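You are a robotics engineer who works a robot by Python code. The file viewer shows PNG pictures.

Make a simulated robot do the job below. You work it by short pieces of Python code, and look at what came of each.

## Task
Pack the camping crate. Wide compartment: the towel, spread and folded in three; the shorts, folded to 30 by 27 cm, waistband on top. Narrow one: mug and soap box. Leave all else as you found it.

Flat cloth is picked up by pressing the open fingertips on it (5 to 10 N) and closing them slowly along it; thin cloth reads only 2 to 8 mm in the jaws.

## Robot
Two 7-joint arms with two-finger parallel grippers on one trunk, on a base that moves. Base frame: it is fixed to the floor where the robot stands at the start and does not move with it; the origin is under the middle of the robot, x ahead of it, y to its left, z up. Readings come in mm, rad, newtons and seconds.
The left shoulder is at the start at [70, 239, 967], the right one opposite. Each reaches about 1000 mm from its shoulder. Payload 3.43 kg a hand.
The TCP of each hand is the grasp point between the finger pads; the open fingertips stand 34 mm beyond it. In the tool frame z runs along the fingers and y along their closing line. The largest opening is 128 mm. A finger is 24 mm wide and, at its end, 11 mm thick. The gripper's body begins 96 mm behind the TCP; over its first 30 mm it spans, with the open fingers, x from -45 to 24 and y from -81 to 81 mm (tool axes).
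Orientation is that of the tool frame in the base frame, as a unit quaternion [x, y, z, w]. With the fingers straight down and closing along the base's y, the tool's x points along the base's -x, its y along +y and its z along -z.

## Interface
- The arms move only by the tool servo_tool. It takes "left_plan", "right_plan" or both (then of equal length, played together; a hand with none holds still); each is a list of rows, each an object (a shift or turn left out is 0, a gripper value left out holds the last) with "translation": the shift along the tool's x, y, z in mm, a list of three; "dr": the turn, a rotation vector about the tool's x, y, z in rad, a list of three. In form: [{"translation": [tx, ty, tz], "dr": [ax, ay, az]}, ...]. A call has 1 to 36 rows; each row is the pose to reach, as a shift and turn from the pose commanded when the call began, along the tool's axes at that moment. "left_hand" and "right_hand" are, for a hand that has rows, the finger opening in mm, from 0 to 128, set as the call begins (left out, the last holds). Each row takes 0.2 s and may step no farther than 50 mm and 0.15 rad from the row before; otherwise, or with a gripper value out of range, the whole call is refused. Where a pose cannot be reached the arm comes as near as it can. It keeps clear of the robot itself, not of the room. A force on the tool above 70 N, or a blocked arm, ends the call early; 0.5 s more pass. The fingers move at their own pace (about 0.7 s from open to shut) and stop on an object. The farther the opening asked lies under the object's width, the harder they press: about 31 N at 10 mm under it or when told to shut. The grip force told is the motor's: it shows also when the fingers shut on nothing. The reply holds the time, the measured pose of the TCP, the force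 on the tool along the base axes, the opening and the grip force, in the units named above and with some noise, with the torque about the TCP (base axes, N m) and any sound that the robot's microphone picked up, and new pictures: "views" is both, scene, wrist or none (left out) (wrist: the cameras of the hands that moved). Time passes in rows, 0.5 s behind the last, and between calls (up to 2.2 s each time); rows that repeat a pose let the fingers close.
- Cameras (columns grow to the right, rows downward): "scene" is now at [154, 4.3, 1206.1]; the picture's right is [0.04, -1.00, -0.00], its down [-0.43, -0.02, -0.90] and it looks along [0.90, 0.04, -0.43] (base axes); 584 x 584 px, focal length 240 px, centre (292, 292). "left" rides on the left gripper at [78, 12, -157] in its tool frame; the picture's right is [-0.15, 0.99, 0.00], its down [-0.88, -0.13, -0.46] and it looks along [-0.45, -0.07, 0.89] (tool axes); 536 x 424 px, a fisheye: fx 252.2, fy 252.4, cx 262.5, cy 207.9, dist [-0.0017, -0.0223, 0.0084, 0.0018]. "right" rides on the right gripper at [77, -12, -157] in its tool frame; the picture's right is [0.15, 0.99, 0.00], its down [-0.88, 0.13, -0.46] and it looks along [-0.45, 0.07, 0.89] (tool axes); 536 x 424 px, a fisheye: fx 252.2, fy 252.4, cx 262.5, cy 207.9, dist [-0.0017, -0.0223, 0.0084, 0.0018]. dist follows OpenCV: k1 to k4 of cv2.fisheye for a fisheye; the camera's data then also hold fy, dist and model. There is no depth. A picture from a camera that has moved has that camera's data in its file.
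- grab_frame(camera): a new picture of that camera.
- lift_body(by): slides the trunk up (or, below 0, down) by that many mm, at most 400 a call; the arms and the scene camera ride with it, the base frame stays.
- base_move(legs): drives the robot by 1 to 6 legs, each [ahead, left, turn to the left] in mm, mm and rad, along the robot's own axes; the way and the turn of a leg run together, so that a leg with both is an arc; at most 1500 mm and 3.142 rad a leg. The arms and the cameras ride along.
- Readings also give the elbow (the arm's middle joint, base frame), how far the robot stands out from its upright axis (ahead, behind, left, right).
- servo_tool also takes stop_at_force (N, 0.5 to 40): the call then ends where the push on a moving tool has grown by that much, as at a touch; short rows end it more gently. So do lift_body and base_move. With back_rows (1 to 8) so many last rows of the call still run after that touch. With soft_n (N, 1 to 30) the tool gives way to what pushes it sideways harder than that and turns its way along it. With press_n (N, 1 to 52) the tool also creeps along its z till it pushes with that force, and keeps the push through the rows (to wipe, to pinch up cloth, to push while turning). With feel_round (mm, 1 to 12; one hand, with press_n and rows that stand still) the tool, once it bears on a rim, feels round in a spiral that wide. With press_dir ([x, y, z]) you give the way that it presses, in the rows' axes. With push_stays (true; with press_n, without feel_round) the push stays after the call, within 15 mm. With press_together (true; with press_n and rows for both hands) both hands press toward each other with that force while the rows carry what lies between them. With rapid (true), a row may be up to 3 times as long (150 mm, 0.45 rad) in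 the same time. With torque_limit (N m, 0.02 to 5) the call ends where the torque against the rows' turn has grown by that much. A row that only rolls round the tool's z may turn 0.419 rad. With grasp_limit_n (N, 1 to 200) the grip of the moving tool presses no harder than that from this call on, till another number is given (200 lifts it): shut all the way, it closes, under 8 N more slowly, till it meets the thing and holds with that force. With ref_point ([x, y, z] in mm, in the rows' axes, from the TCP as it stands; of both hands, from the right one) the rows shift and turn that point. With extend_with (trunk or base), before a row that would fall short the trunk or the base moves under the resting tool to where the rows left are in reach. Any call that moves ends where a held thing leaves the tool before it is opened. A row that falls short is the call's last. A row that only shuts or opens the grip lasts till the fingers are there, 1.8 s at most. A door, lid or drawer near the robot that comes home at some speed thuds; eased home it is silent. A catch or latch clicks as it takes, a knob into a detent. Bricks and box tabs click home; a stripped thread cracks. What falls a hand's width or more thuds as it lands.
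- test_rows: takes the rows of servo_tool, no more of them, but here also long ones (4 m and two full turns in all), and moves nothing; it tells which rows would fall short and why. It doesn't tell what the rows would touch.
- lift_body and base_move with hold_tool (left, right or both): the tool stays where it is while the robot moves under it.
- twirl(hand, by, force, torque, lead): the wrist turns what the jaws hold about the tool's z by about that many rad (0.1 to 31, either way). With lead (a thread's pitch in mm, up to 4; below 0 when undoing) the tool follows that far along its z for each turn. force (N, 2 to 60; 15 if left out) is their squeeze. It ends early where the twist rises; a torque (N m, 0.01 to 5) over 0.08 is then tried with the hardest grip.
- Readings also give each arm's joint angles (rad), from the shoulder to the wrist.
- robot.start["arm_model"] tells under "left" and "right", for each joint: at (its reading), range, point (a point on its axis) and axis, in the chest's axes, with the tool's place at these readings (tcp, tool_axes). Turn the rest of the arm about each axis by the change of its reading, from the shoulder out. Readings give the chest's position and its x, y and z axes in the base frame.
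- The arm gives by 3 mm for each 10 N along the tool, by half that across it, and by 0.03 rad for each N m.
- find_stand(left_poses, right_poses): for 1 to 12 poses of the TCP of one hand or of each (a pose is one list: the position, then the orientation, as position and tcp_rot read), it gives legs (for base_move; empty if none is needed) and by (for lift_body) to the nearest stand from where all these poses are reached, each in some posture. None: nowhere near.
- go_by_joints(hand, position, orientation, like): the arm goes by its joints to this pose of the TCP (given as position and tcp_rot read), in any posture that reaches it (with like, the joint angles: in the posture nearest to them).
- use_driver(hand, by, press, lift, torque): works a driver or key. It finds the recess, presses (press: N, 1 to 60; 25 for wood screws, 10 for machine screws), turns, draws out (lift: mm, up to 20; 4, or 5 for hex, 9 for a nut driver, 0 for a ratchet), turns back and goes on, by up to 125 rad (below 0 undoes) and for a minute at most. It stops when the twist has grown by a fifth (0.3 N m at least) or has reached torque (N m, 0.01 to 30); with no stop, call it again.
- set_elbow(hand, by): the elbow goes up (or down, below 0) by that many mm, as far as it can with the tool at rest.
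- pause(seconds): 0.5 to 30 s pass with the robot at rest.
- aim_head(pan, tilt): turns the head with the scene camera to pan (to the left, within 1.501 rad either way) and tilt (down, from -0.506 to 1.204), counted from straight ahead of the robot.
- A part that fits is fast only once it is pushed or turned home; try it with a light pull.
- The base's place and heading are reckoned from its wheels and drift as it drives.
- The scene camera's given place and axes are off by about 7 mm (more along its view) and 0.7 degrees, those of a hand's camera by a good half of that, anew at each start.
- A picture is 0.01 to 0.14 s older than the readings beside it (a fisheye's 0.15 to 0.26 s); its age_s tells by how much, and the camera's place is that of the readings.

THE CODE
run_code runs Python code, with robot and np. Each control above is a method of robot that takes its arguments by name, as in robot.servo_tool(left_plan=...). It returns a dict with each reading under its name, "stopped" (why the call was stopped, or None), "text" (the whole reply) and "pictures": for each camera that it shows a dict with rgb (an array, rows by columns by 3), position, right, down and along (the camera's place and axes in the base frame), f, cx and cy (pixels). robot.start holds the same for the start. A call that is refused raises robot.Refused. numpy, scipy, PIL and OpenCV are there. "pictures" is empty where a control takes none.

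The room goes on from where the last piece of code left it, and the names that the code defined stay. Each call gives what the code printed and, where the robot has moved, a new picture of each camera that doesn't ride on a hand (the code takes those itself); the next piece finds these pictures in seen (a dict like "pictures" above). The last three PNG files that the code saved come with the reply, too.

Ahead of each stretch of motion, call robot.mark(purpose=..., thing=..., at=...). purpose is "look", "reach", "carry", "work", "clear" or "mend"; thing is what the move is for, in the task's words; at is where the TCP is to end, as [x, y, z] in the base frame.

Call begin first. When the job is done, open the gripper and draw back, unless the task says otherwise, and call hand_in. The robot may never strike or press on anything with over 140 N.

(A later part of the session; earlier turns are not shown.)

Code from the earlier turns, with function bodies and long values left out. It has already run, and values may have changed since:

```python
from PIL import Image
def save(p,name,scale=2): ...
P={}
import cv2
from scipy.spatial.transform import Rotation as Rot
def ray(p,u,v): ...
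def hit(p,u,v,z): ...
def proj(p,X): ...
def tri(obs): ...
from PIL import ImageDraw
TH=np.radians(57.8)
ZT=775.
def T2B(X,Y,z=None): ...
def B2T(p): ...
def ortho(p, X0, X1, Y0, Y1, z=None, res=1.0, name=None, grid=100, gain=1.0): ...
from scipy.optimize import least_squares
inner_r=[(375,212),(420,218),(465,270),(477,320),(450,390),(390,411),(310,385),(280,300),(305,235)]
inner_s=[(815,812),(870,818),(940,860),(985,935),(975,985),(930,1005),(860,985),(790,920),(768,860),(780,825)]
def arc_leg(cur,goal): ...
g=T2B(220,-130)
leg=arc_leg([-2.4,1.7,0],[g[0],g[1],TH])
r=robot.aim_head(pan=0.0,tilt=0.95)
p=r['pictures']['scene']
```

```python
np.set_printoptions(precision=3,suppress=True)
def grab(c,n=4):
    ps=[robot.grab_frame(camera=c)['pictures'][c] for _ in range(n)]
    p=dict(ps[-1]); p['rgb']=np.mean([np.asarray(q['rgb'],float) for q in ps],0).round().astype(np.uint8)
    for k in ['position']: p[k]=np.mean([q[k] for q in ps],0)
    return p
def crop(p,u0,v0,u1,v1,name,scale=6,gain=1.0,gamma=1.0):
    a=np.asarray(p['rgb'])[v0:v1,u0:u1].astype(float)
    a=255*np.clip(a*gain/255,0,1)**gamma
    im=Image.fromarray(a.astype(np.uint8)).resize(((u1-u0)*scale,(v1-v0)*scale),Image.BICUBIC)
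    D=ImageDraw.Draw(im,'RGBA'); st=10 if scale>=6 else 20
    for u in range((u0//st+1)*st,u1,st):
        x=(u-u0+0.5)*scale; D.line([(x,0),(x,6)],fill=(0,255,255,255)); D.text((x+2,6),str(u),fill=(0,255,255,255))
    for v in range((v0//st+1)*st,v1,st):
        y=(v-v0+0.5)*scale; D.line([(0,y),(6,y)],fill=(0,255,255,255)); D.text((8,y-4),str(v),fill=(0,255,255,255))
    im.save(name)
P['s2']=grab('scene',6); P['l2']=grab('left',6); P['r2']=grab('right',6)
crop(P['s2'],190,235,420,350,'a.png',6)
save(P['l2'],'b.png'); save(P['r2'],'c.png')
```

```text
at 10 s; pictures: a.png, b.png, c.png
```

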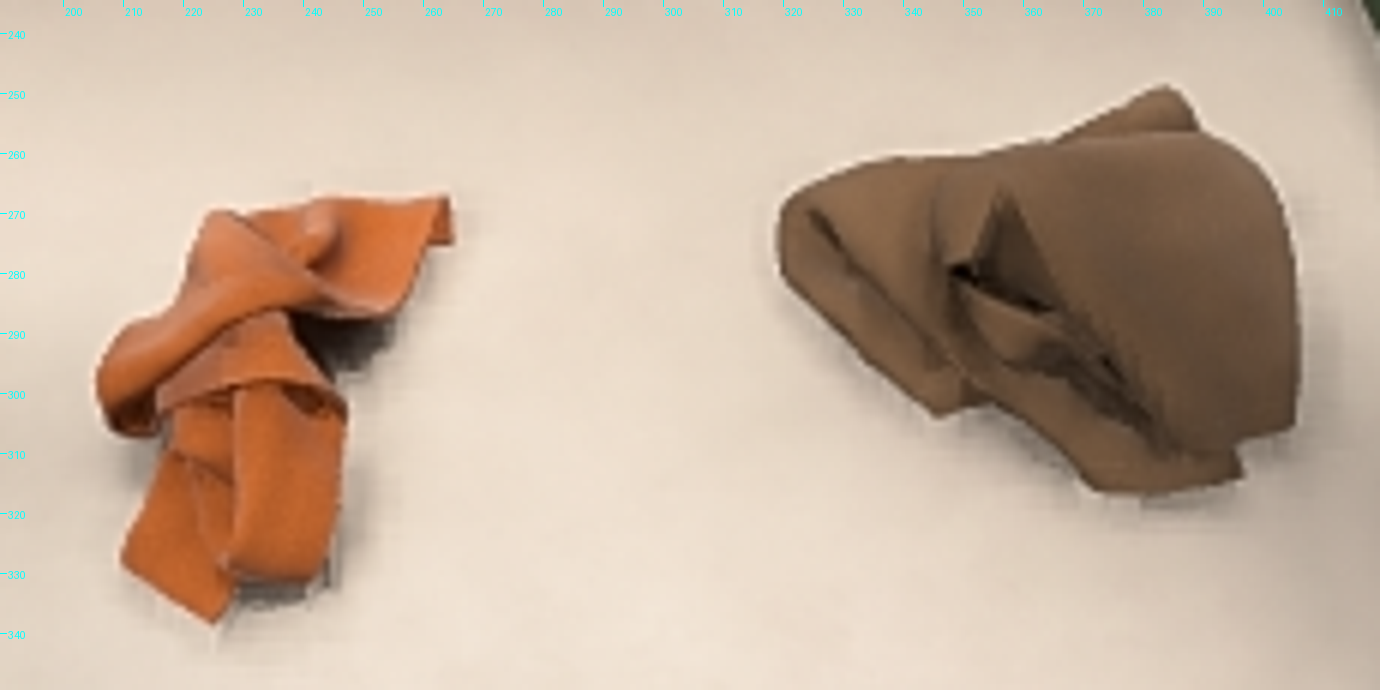

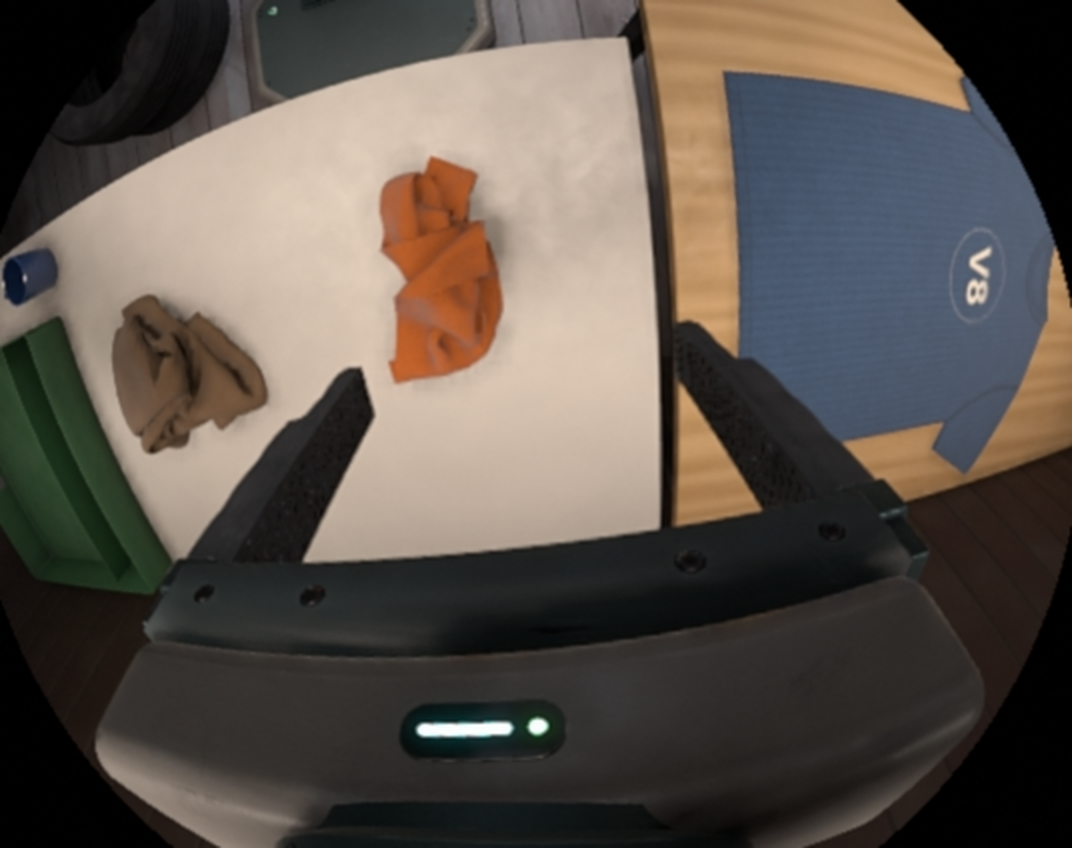

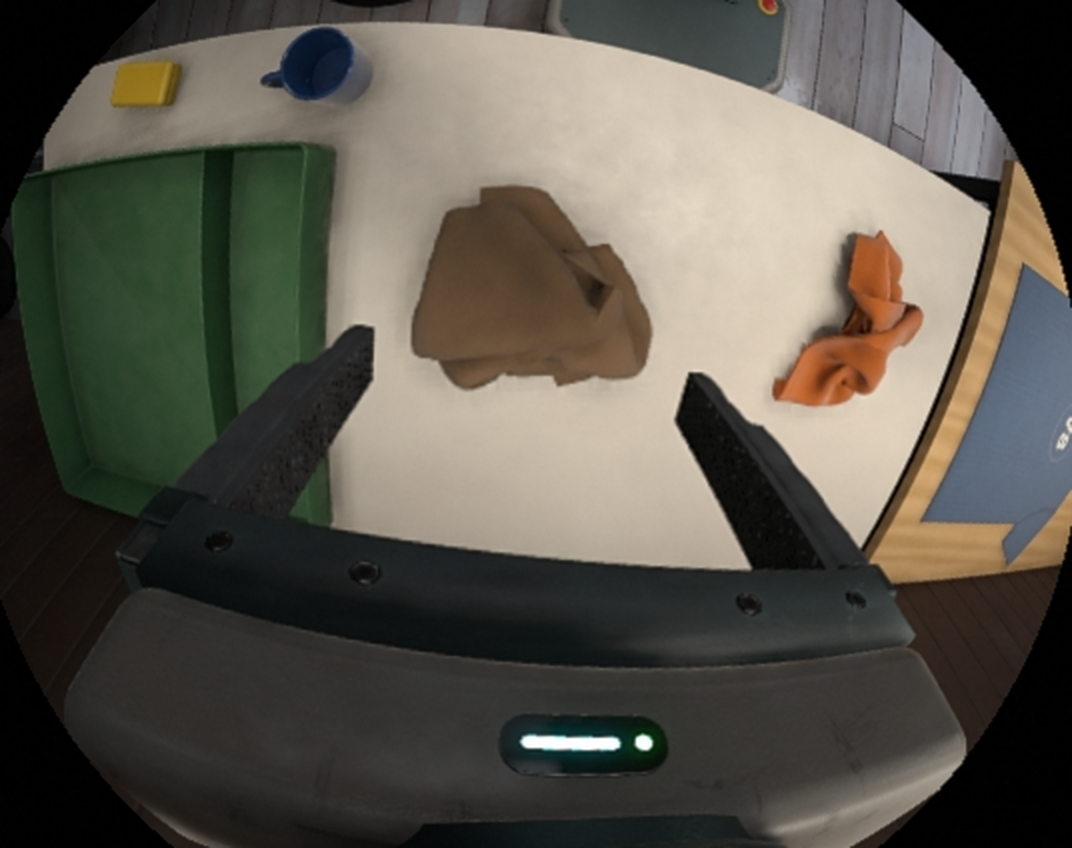

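```python
crop(P['l2'],175,68,265,200,'a.png',8)
crop(P['r2'],375,105,475,215,'b.png',8)
crop(P['s2'],195,255,275,345,'c.png',11)
print(tri([(P['s2'],261/2,762/2),(P['l2'],628/2,37/2),(P['r2'],991/2,211/2)]))
print(tri([(P['s2'],188/2,720/2),(P['l2'],724/2,71/2),(P['r2'],1024/2,264/2)]))
print(tri([(P['s2'],310/2,466/2),(P['r2'],922/2,521/2)]))
```

```text
(array([ 45.142, 596.123, 783.63 ]), [7.1, 3.7, 5.5])
(array([-11.462, 689.392, 806.658]), [6.2, 3.9, 7.0])
(array([ 252.56 , 1102.246,  804.95 ]), [5.5, 5.5])
at 10 s; pictures: a.png, b.png, c.png
```

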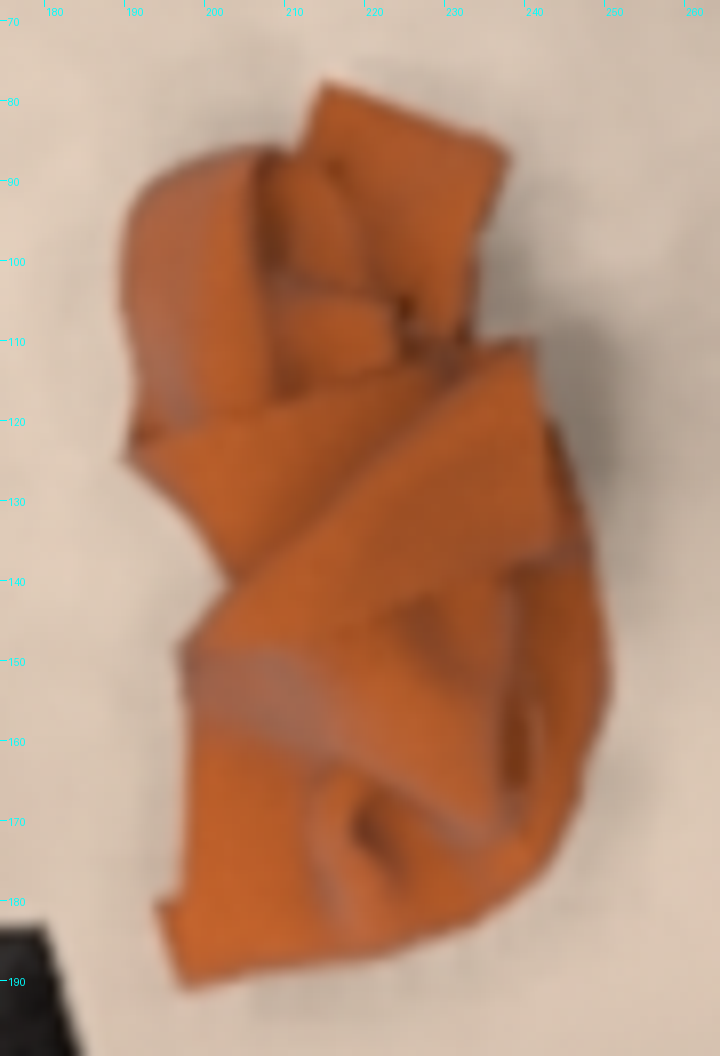

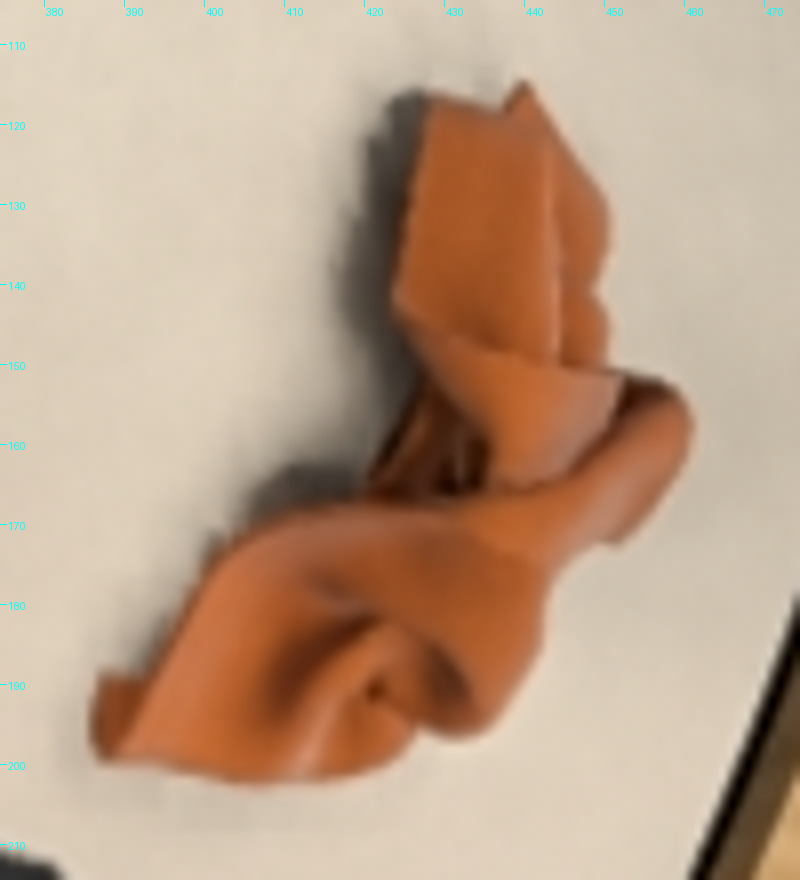

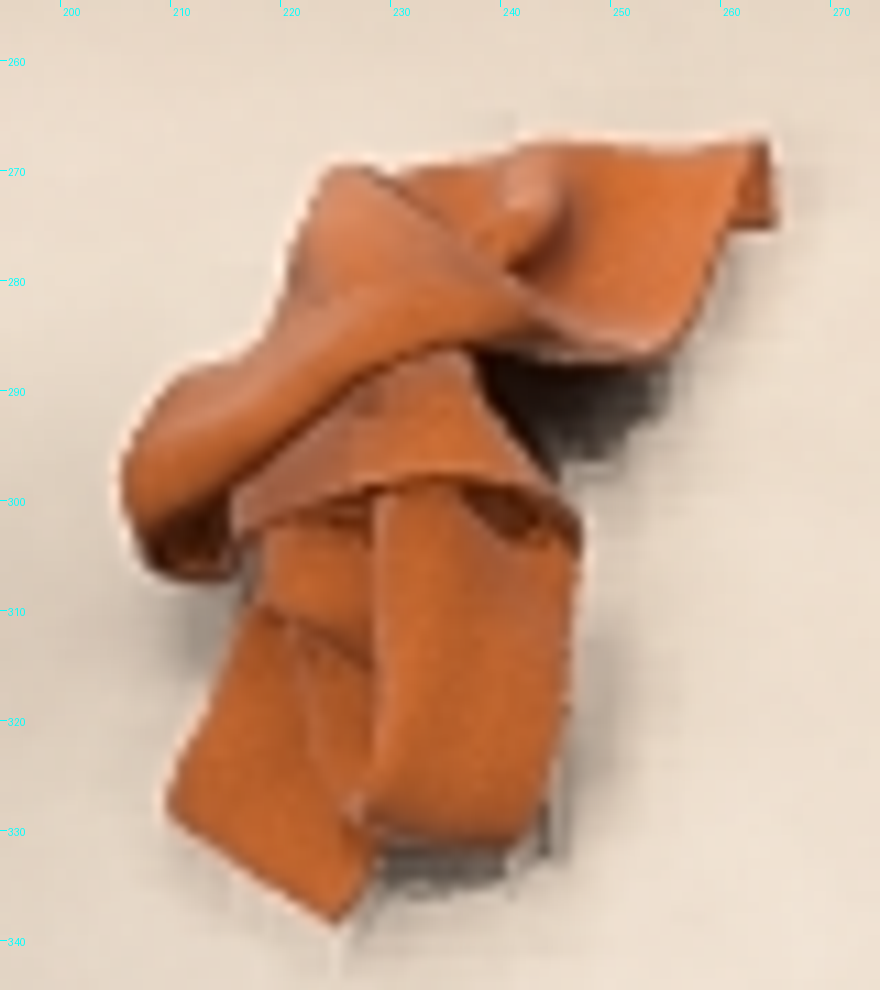

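```python
import time
def triT(obs):
    X,e=tri(obs); return B2T(X).round(1),e
S,L,R=P['s2'],P['l2'],P['r2']
print('near tip',triT([(S,225,338.5),(L,215,77.5),(R,440,114.5)]))
print('near left',triT([(S,209.5,328),(L,238.5,86.5)]))
print('far tip',triT([(S,265.3,275.2),(L,193.7,180.3),(R,386.5,188)]))
print('far top',triT([(S,264,267),(L,197.5,191.2),(R,388,200)]))
print('mid right',triT([(S,247.5,303),(L,189.7,124.5),(R,423.5,142)]))
print('mid left',triT([(S,215,307),(L,248,137),(R,452,172.5)]))
print('LR only: table corner',triT([(L,628/2,37/2),(R,991/2,211/2)]), triT([(L,215,77.5),(R,440,114.5)]),triT([(L,193.7,180.3),(R,386.5,188)]))
# base outline from start pictures
for a,b in [((292,128),(757,118)),((410,97),(842,72)),((200,78),(622,88))]:
    print(tri([(P['left'],a[0]/2,a[1]/2),(P['right'],b[0]/2,b[1]/2)]))
```

```text
near tip (array([636.2,  48.3, 790.5]), [1.3, 3.7, 3.6])
near left (array([664.4,  94.8, 797.5]), [1.7, 1.7])
far tip (array([863.6, -53.9, 787.3]), [1.2, 3.6, 3.0])
far top (array([889. , -47.9, 801. ]), [0.7, 4.3, 4.2])
mid right (array([722.1, -15.3, 834.6]), [2.2, 1.0, 1.8])
mid left (array([762.4, 102.2, 811.8]), [32.5, 13.0, 24.9])
LR only: table corner (array([529.9, 281.1, 788.3]), [2.7, 2.7]) (array([636.2,  49. , 790.7]), [3.6, 3.6]) (array([863.5, -54.4, 786.4]), [3.3, 3.3])
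(array([325.061,   7.806, 478.403]), [2.3, 2.3])
(array([264.109, 143.886, 456.535]), [59.1, 59.1])
(array([ 261.22 , -143.319,  455.609]), [72.6, 72.6])
at 10 s; pictures: none, as the robot has not moved
```

```python
from scipy.spatial.transform import Slerp
from scipy.interpolate import PchipInterpolator, CubicSpline
ZT=785.
RTB=Rot.from_euler('z',TH).as_matrix()
D0=np.diag([-1.,1,-1])
def down(yaw=0,tx=0,ty=0):
    # yaw deg about vertical; tx: fingers lean toward +X (deg); ty: fingers lean toward +Y (deg), table axes
    a=np.radians([ty,-tx,0.])
    return Rot.from_rotvec(a).as_matrix()@Rot.from_euler('z',yaw,degrees=True).as_matrix()@D0
def ori(zd,yd):
    z=np.array(zd,float);z/=np.linalg.norm(z); y=np.array(yd,float); y-=z*(y@z); y/=np.linalg.norm(y)
    return np.stack([np.cross(y,z),y,z],1)
def meas(r,h):
    return RTB.T@np.array(r[h+'_position'],float), RTB.T@Rot.from_quat(r[h+'_tcp_rot']).as_matrix()
LAST=r
CMD={h:meas(r,h) for h in('left','right')}
def resync(r=None):
    r=r or LAST
    for h in('left','right'): CMD[h]=meas(r,h)
def path(h,wps,smooth=True):
    p0,R0=CMD[h]; Ps=[p0];Rs=[R0]
    for w in wps:
        if isinstance(w,tuple) and len(w)==2: Ps.append(np.array(w[0],float)); Rs.append(w[1])
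        else: Ps.append(np.array(w,float)); Rs.append(None)
    d=[np.linalg.norm(Ps[i+1]-Ps[i]) for i in range(len(Ps)-1)]
    cum=np.r_[0,np.cumsum(np.maximum(d,1e-3))]
    if Rs[-1] is None: Rs[-1]=[x for x in Rs if x is not None][-1]
    idx=[i for i,x in enumerate(Rs) if x is not None]
    sl=Slerp(cum[idx],Rot.from_matrix(np.array([Rs[i] for i in idx])))
    Rs=sl(cum)
    seg=[max(d[i],300*(Rs[i].inv()*Rs[i+1]).magnitude(),1e-3) for i in range(len(d))]
    return np.array(Ps),Rs,np.array(seg)
def mkrows(left=None,right=None,step=38,n=None,ease=0.6,smooth=True,hold=0):
    H={h:path(h,w) for h,w in(('left',left),('right',right)) if w is not None}
    same=len({len(v[2]) for v in H.values()})==1
    if same:
        seg=np.max([v[2] for v in H.values()],0); H={h:(v[0],v[1],seg) for h,v in H.items()}
    Ltot=max(v[2].sum() for v in H.values())
    N=n or max(1,int(np.ceil(Ltot/step*(1+ease*0.35))))
    while True:
        t=np.arange(1,N+1)/N
        # trapezoid-like easing
        tt=np.linspace(0,1,1001); v=np.minimum(1,(1-ease)+ease*np.minimum(tt,1-tt)/0.25); c=np.cumsum(v); c=(c-c[0])/(c[-1]-c[0])
        u=np.interp(t,tt,c); out={}; ok=True; poses={}
        for h,(Ps,Rs,seg) in H.items():
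            k=np.r_[0,np.cumsum(seg)]/seg.sum(); k[-1]=1
            pp=PchipInterpolator(k,Ps)(u) if smooth and len(Ps)>2 else np.stack([np.interp(u,k,Ps[:,i]) for i in range(3)],1)
            rr=Slerp(k,Rs)(np.clip(u,0,1)); p0,R0=CMD[h]
            dp=np.linalg.norm(np.diff(np.vstack([p0,pp]),axis=0),axis=1).max()
            allr=Rot.concatenate([Rot.from_matrix(R0[None]),rr]); da=(allr[:-1].inv()*allr[1:]).magnitude().max()
            if dp>49 or da>0.145: ok=False
            rows=[{'translation':[float(x) for x in R0.T@(pp[i]-p0)],'dr':[float(x) for x in Rot.from_matrix(R0.T@rr[i].as_matrix()).as_rotvec()]} for i in range(N)]
            out[h+'_plan']=rows+[rows[-1]]*hold; poses[h]=(pp[-1],rr[-1].as_matrix())
        if ok: return out,poses
        N+=1
def rep(r,hs=('left','right')):
    for h in hs:
        p,Rm=meas(r,h); e=p-CMD[h][0]; ea=Rot.from_matrix(Rm@CMD[h][1].T).magnitude()
        print(h,'T',p.round(1),'err',e.round(1),round(ea,3),'F',(RTB.T@np.array(r[h+'_force'])).round(1),'w',r[h+'_width'],'gf',r[h+'_gripper_force'],'q',np.round(r[h+'_joint angles'],2),'elb',B2T(r[h+'_elbow']).round(0))
    extra=[l for l in r['text'].split('\n') if not l.startswith(('left_','right_','clock','trunk travel','robot x','stands out','chest','head pan'))]
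    print('t',r['clock'],'stopped',r['stopped'],extra,'chest',B2T(r['chest position']).round(0))
def test(left=None,right=None,**k):
    rows,poses=mkrows(left,right,**k); t=robot.test_rows(**rows); print(len(list(rows.values())[0]),'rows:',t['text'][-700:] if 'text' in t else t); return t
def go(left=None,right=None,lw=None,rw=None,step=38,n=None,ease=0.6,smooth=True,hold=0,**k):
    global LAST
    rows,poses=mkrows(left,right,step,n,ease,smooth,hold)
    if lw is not None: k['left_hand']=lw
    if rw is not None: k['right_hand']=rw
    r=robot.servo_tool(**rows,**k); LAST=r
    for h in poses: CMD[h]=poses[h]
    rep(r,list(poses))
    for h in poses:
        p,Rm=meas(r,h)
        if r['stopped'] or 'press_n' in k or np.linalg.norm(p-CMD[h][0])>6:
            CMD[h]=(p,Rm if (r['stopped'] and Rot.from_matrix(Rm@CMD[h][1].T).magnitude()>0.03) or Rot.from_matrix(Rm@CMD[h][1].T).magnitude()>0.05 else CMD[h][1])
    return r
def mark(purpose,thing,pT): robot.mark(purpose=purpose,thing=thing,at=[float(x) for x in RTB@np.array(pT,float)])
print(CMD)
Lw=[((660,75,930),down(30))]; Rw=[((875,-55,930),down(30))]
test(Lw,Rw)
```

```text
{'left': (array([ 755.253,  134.197, 1193.4  ]), array([[-1.   ,  0.01 , -0.002],
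       [ 0.01 ,  1.   ,  0.001],
       [ 0.002,  0.001, -1.   ]])), 'right': (array([ 765.422, -391.075, 1182.4  ]), array([[-1.   ,  0.012, -0.002],
       [ 0.012,  1.   ,  0.001],
       [ 0.002,  0.001, -1.   ]]))}
14 rows: every row is in reach
at 10 s; pictures: scene
```

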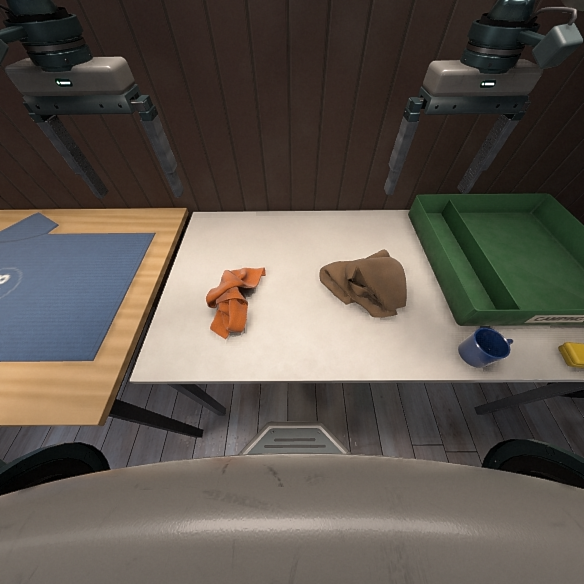

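```python
Lw=[((655,75,925),down(0))]; Rw=[((880,-50,930),down(80))]
test(Lw,Rw)
mark('reach','towel corners',(655,75,925))
r=go(Lw,Rw,lw=60,rw=70)
P['l3']=grab('left'); P['r3']=grab('right'); P['s3']=grab('scene')
save(P['l3'],'a.png'); save(P['r3'],'b.png')
```

```text
14 rows: every row is in reach
left T [654.3  75.3 925.2] err [-0.7  0.3  0.2] 0.004 F [-0.3  0.3  0.3] w 59.6 gf 0.0 q [ 1.75  0.83 -1.97  2.36 -1.68  1.3  -1.61] elb [ 607.  395. 1258.]
right T [879.3 -50.5 930.4] err [-0.7 -0.5  0.4] 0.004 F [-0.2  0.1 -0.7] w 69.7 gf 0.0 q [ 1.57  0.   -1.72  1.2   1.62 -1.44 -0.22] elb [ 716. -348. 1213.]
t 14.2 stopped None ["left joints allow a turn about the tool's z of: [1.396, -4.538]", "right joints allow a turn about the tool's z of: [3.142, -2.618]"] chest [ 226. -133. 1216.]
at 14 s; pictures: scene, a.png, b.png
```

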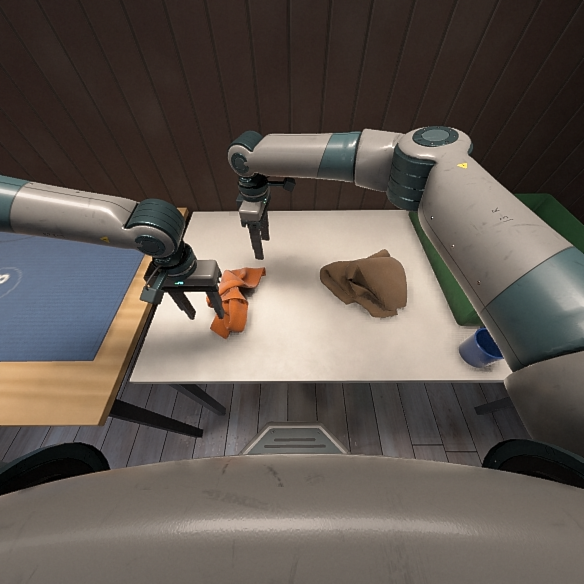

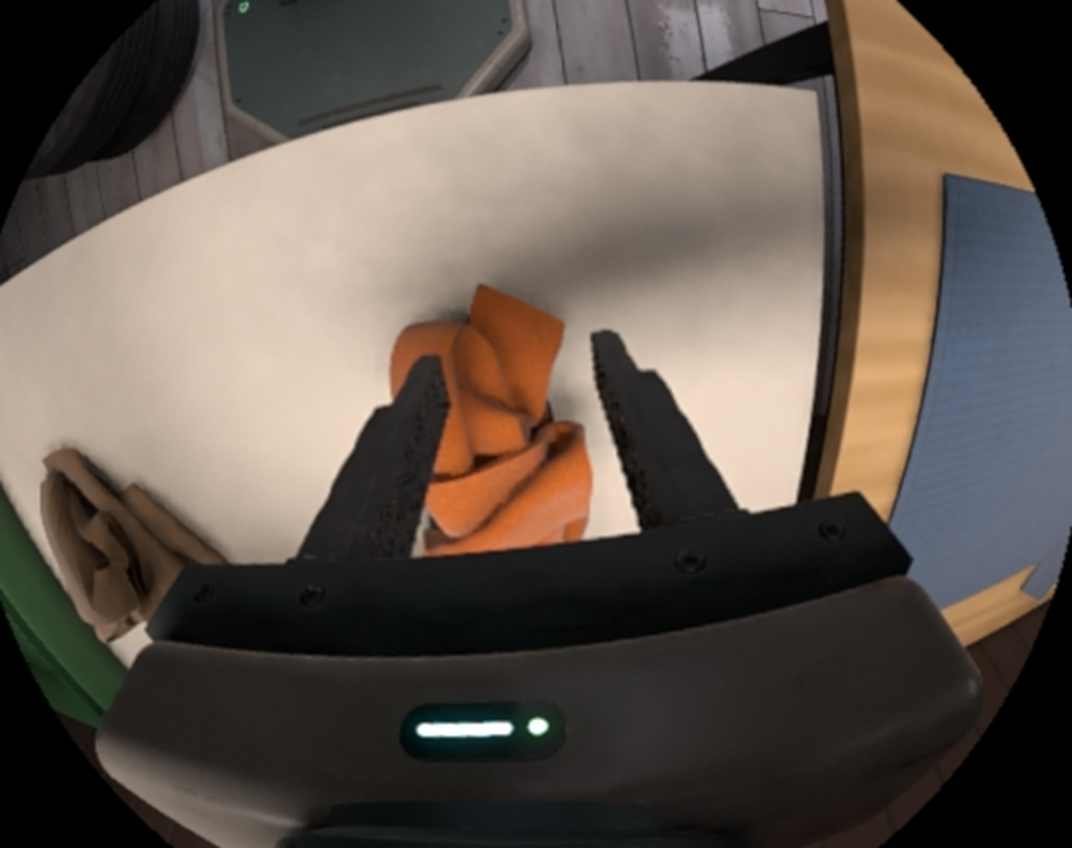

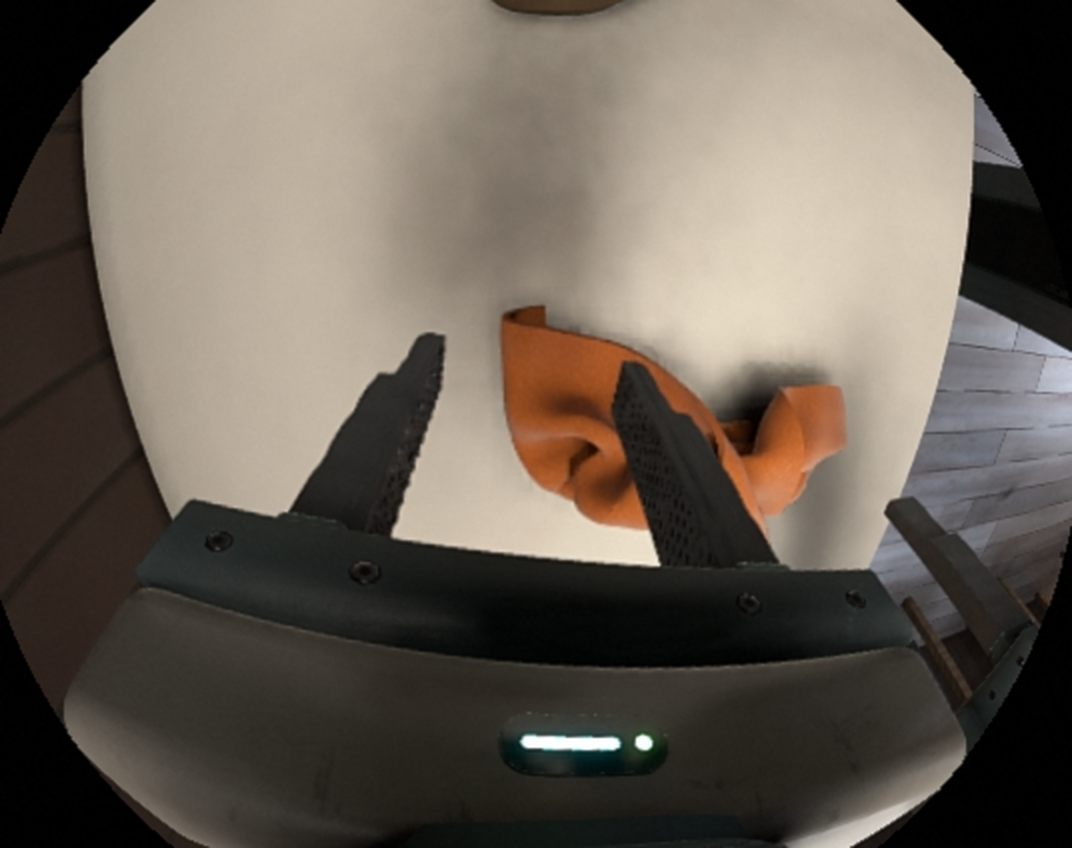

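```python
crop(P['l3'],185,130,310,285,'a.png',7,gain=1.3)
crop(P['r3'],235,140,435,280,'b.png',6,gain=1.2)
L3,R3=P['l3'],P['r3']
print('near tip',triT([(L,215,77.5),(R,440,114.5),(L3,239.5,142)]),triT([(L,215,77.5),(L3,239.5,142)]))
print('near left',triT([(S,209.5,328),(L,238.5,86.5),(L3,282,161.5)]),triT([(L,238.5,86.5),(L3,282,161.5)]))
print('far tip',triT([(L,193.7,180.3),(R,386.5,188),(R3,272,152.5)]),triT([(R,386.5,188),(R3,272,152.5)]))
print('far top',triT([(L,197.5,191.2),(R,388,200),(R3,251,158.5)]),triT([(R,388,200),(R3,251,158.5)]))
print('table corner',triT([(L,628/2,37/2),(L3,817/2,90/2)]))
print('shirt corner',triT([(L,724/2,71/2),(L3,945/2,174/2)]))
```

```text
near tip (array([635.5,  49.7, 789.3]), [3.1, 4.2, 1.4]) (array([633. ,  50.5, 796. ]), [0.6, 0.6])
near left (array([664.1,  95.4, 796.8]), [2.4, 1.1, 1.3]) (array([663.2,  96.2, 797.2]), [0.1, 0.1])
far tip (array([865.1, -52.6, 785.7]), [5.0, 2.2, 3.8]) (array([868.3, -49.1, 780.3]), [1.1, 1.1])
far top (array([890.6, -47.1, 799.7]), [5.5, 3.2, 2.4]) (array([892.9, -47.4, 802.5]), [0.1, 0.1])
table corner (array([525.1, 283.2, 779.3]), [0.5, 0.5])
shirt corner (array([574.1, 379.3, 804.5]), [1.0, 1.0])
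at 14 s; pictures: a.png, b.png
```

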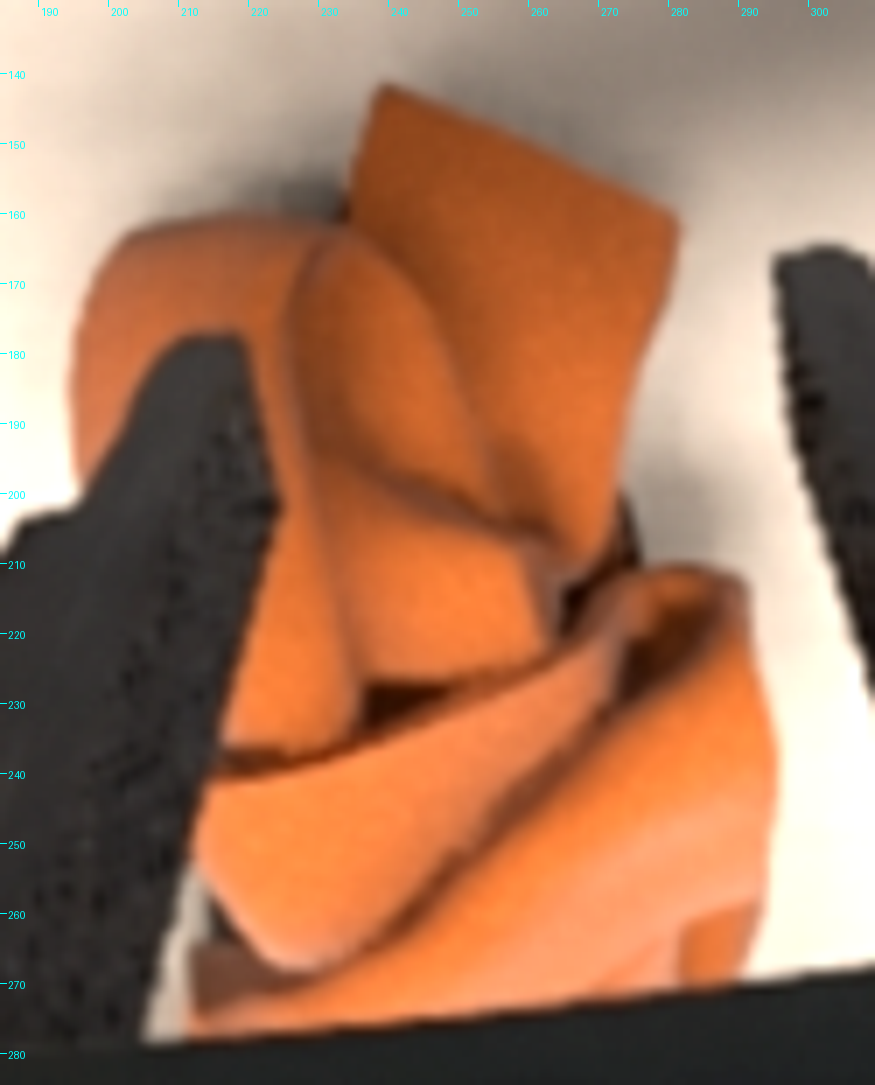

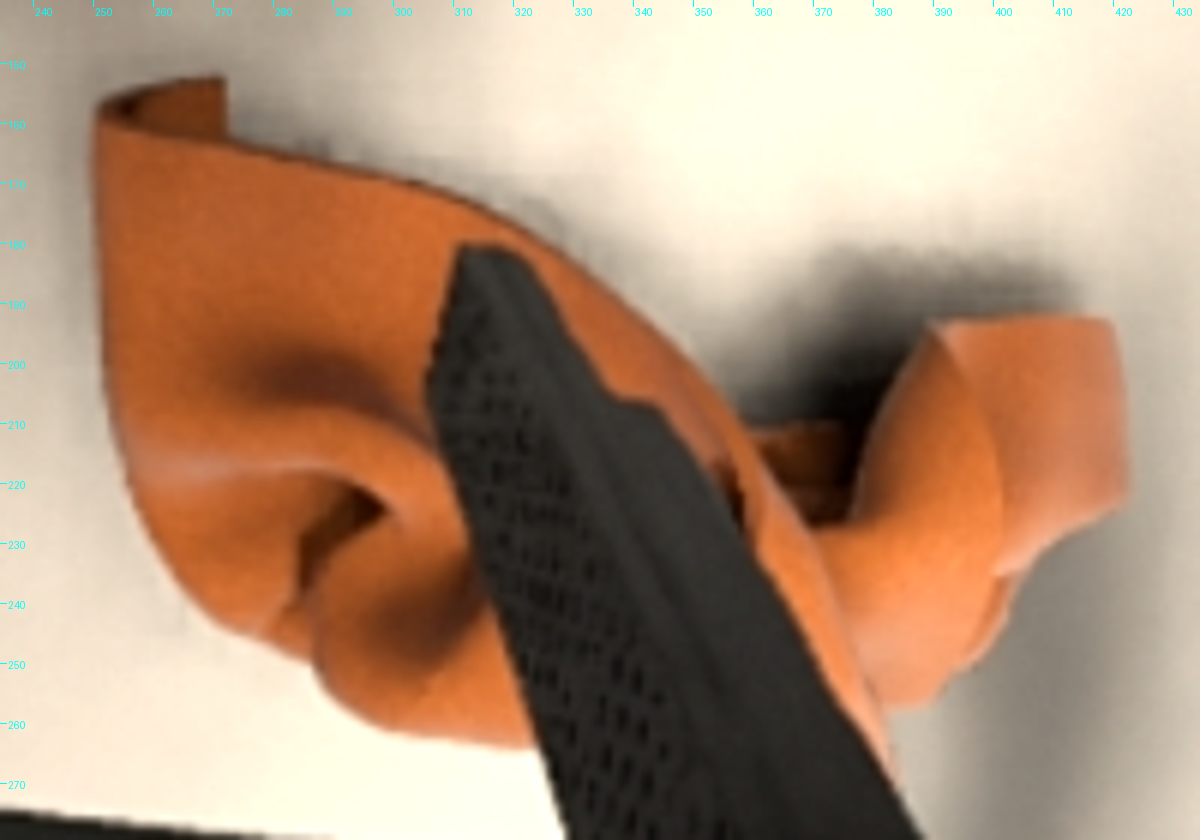

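```python
ZT=779.
mark('reach','towel corner',(878,-39,813))
r=go(right=[((878,-39,826),down(85))],rw=56,step=30)
r=go(right=[(878,-39,806)],n=4,ease=0,stop_at_force=5)
P['r4']=grab('right'); save(P['r4'],'a.png')
```

```text
right T [877.3 -39.6 826. ] err [-0.7 -0.6 -0. ] 0.003 F [ 0.   0.  -0.2] w 55.9 gf 0.0 q [ 1.43 -0.05 -1.79  1.09  1.54 -1.32 -0.34] elb [ 709. -325. 1149.]
t 15.6 stopped None ["right joints allow a turn about the tool's z of: [3.316, -2.618]"] chest [ 226. -132. 1215.]
right T [878.  -39.1 817.1] err [-0.  -0.1 11.1] 0.006 F [-0.1 -0.2  2.1] w 55.9 gf 0.0 q [ 1.41 -0.06 -1.78  1.07  1.53 -1.31 -0.35] elb [ 708. -323. 1142.]
t 16.9 stopped stopped in row 4 (right hand): the force on the tool changed by as much as was asked; the commanded pose now lies on the row's line, as far along as the tool got ["right joints allow a turn about the tool's z of: [3.316, -2.618]", "stopped in row 4 (right hand): the force on the tool changed by as much as was asked; the commanded pose now lies on the row's line, as far along as the tool got"] chest [ 226. -132. 1215.]
at 17 s; pictures: scene, a.png
```

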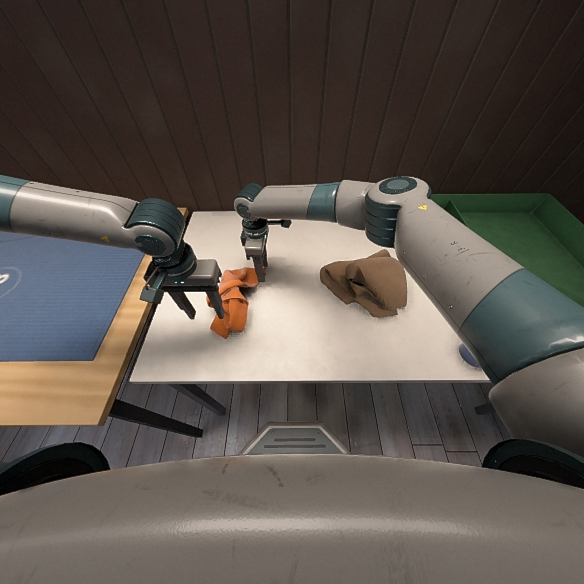

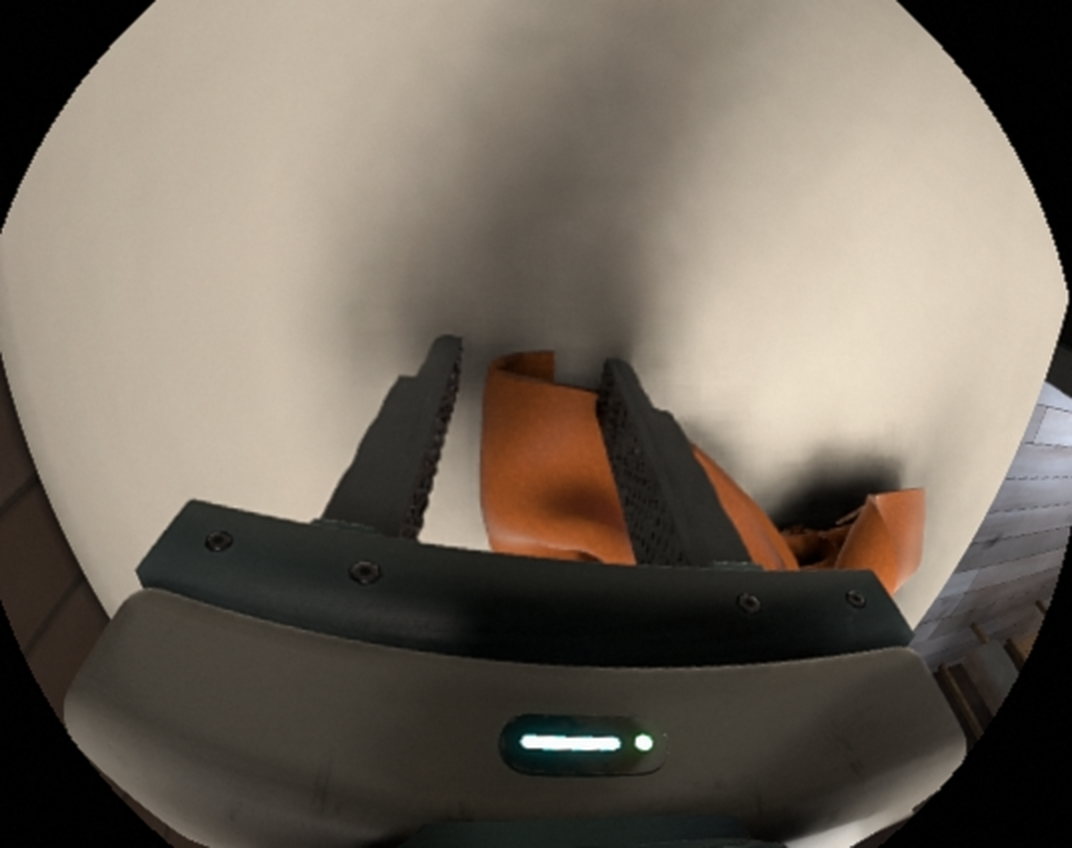

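```python
def still(hs,n=4,lw=None,rw=None,**k):
    global LAST
    for h in hs: k[h+'_plan']=[{'translation':[0,0,0],'dr':[0,0,0]}]*n
    if lw is not None: k['left_hand']=lw
    if rw is not None: k['right_hand']=rw
    r=robot.servo_tool(**k); LAST=r; rep(r,hs)
    if 'press_n' in k or r['stopped']:
        for h in hs:
            p,Rm=meas(r,h); fz=r[h+'_force'][2]; p=p.copy(); p[2]-=0.3*max(fz,0)*0; CMD[h]=(np.r_[CMD[h][0][:2],p[2]] if abs(CMD[h][1][2,2])>0.95 else p,CMD[h][1])
    return r
mark('work','pinch the towel corner',CMD['right'][0])
r=still(['right'],n=5,rw=0,press_n=5)
P['r4']=grab('right'); save(P['r4'],'a.png')
```

```text
right T [878.4 -39.8 819.4] err [ 0.5 -0.8  2.3] 0.004 F [1.2 0.2 4.9] w 6.5 gf 22.3 q [ 1.42 -0.05 -1.78  1.08  1.53 -1.31 -0.34] elb [ 709. -324. 1143.]
t 18.7 stopped None ["right joints allow a turn about the tool's z of: [3.316, -2.618]"] chest [ 226. -133. 1215.]
at 19 s; pictures: scene, a.png
```

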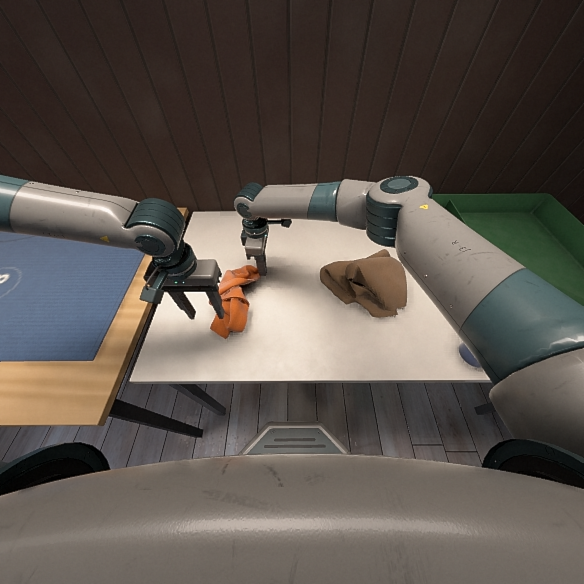

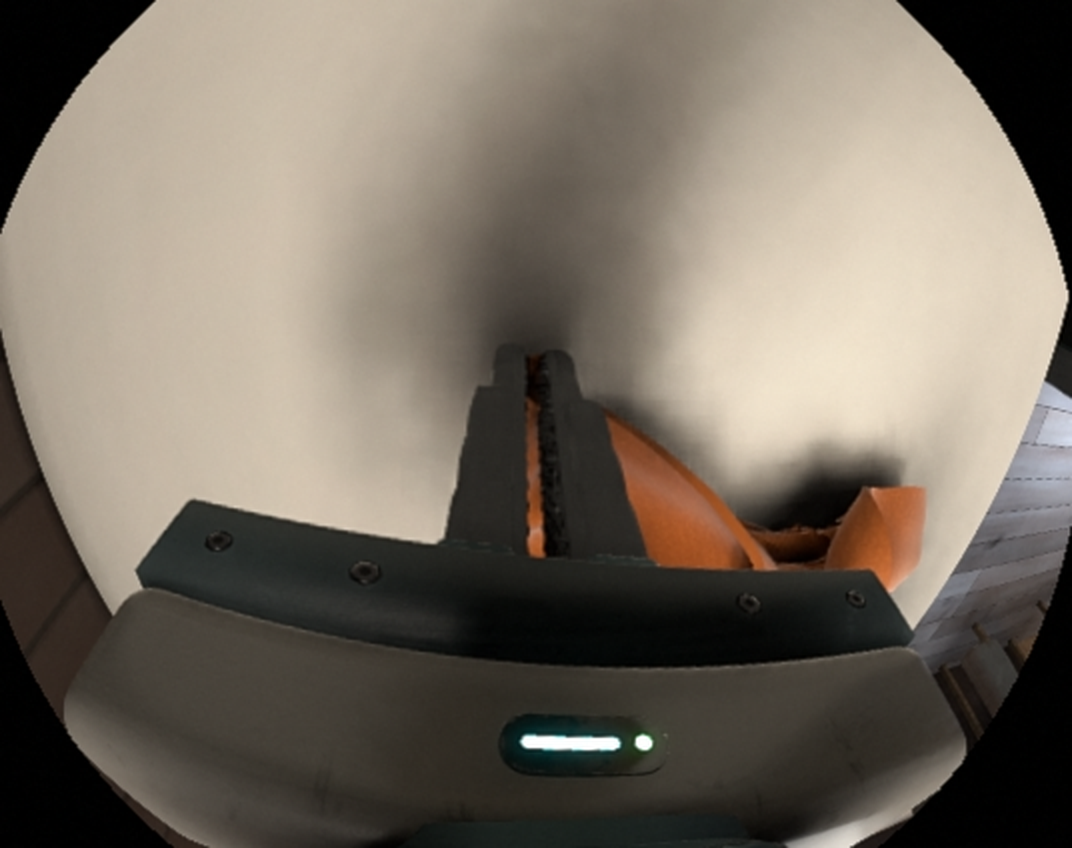

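```python
def tilted(az,tilt,yaw):
    # start from down(yaw), lean the fingers by tilt deg toward azimuth az (deg, table axes)
    a=np.radians(az); return down(yaw,tilt*np.cos(a),tilt*np.sin(a))
Rw=[((872,-40,950),down(85)),((830,-70,1400),tilted(70,60,85))]
Lw=[((665,150,960),down(20)),((720,230,1080),tilted(-65,55,115))]
test(Lw,Rw)
```

```text
22 rows: every row is in reach
at 19 s; pictures: scene
```

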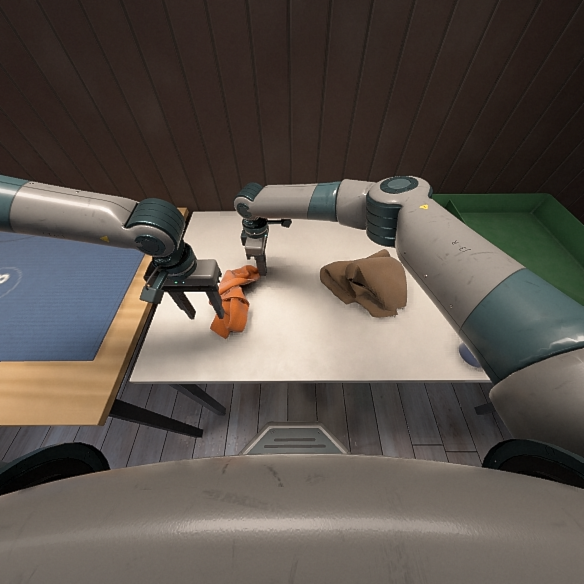

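```python
mark('work','lift the towel by a corner to spread it',(830,-70,1400))
r=go(Lw,Rw,lw=70)
P['l5']=grab('left'); P['r5']=grab('right'); P['s5']=grab('scene')
save(P['l5'],'a.png'); save(P['r5'],'b.png'); save(P['s5'],'c.png')
```

```text
left T [ 720.4  229.6 1080.6] err [ 0.4 -0.4  0.6] 0.008 F [ 0.9  0.8 -0.8] w 69.7 gf 0.0 q [ 1.85  1.59 -1.84  2.07 -0.87  0.87 -0.91] elb [ 324.  533. 1215.]
right T [ 829.4  -69.3 1397.6] err [-0.6  0.7 -2.4] 0.004 F [1.3 0.6 0. ] w 6.1 gf 20.0 q [ 1.84  0.44 -1.1   1.66  1.77 -1.08 -0.12] elb [ 668. -534. 1335.]
t 23.6 stopped None ["left joints allow a turn about the tool's z of: [2.094, -3.84]", "right joints allow a turn about the tool's z of: [3.84, -2.793]"] chest [ 225. -132. 1216.]
at 30 s; pictures: scene, a.png, b.png, c.png
```

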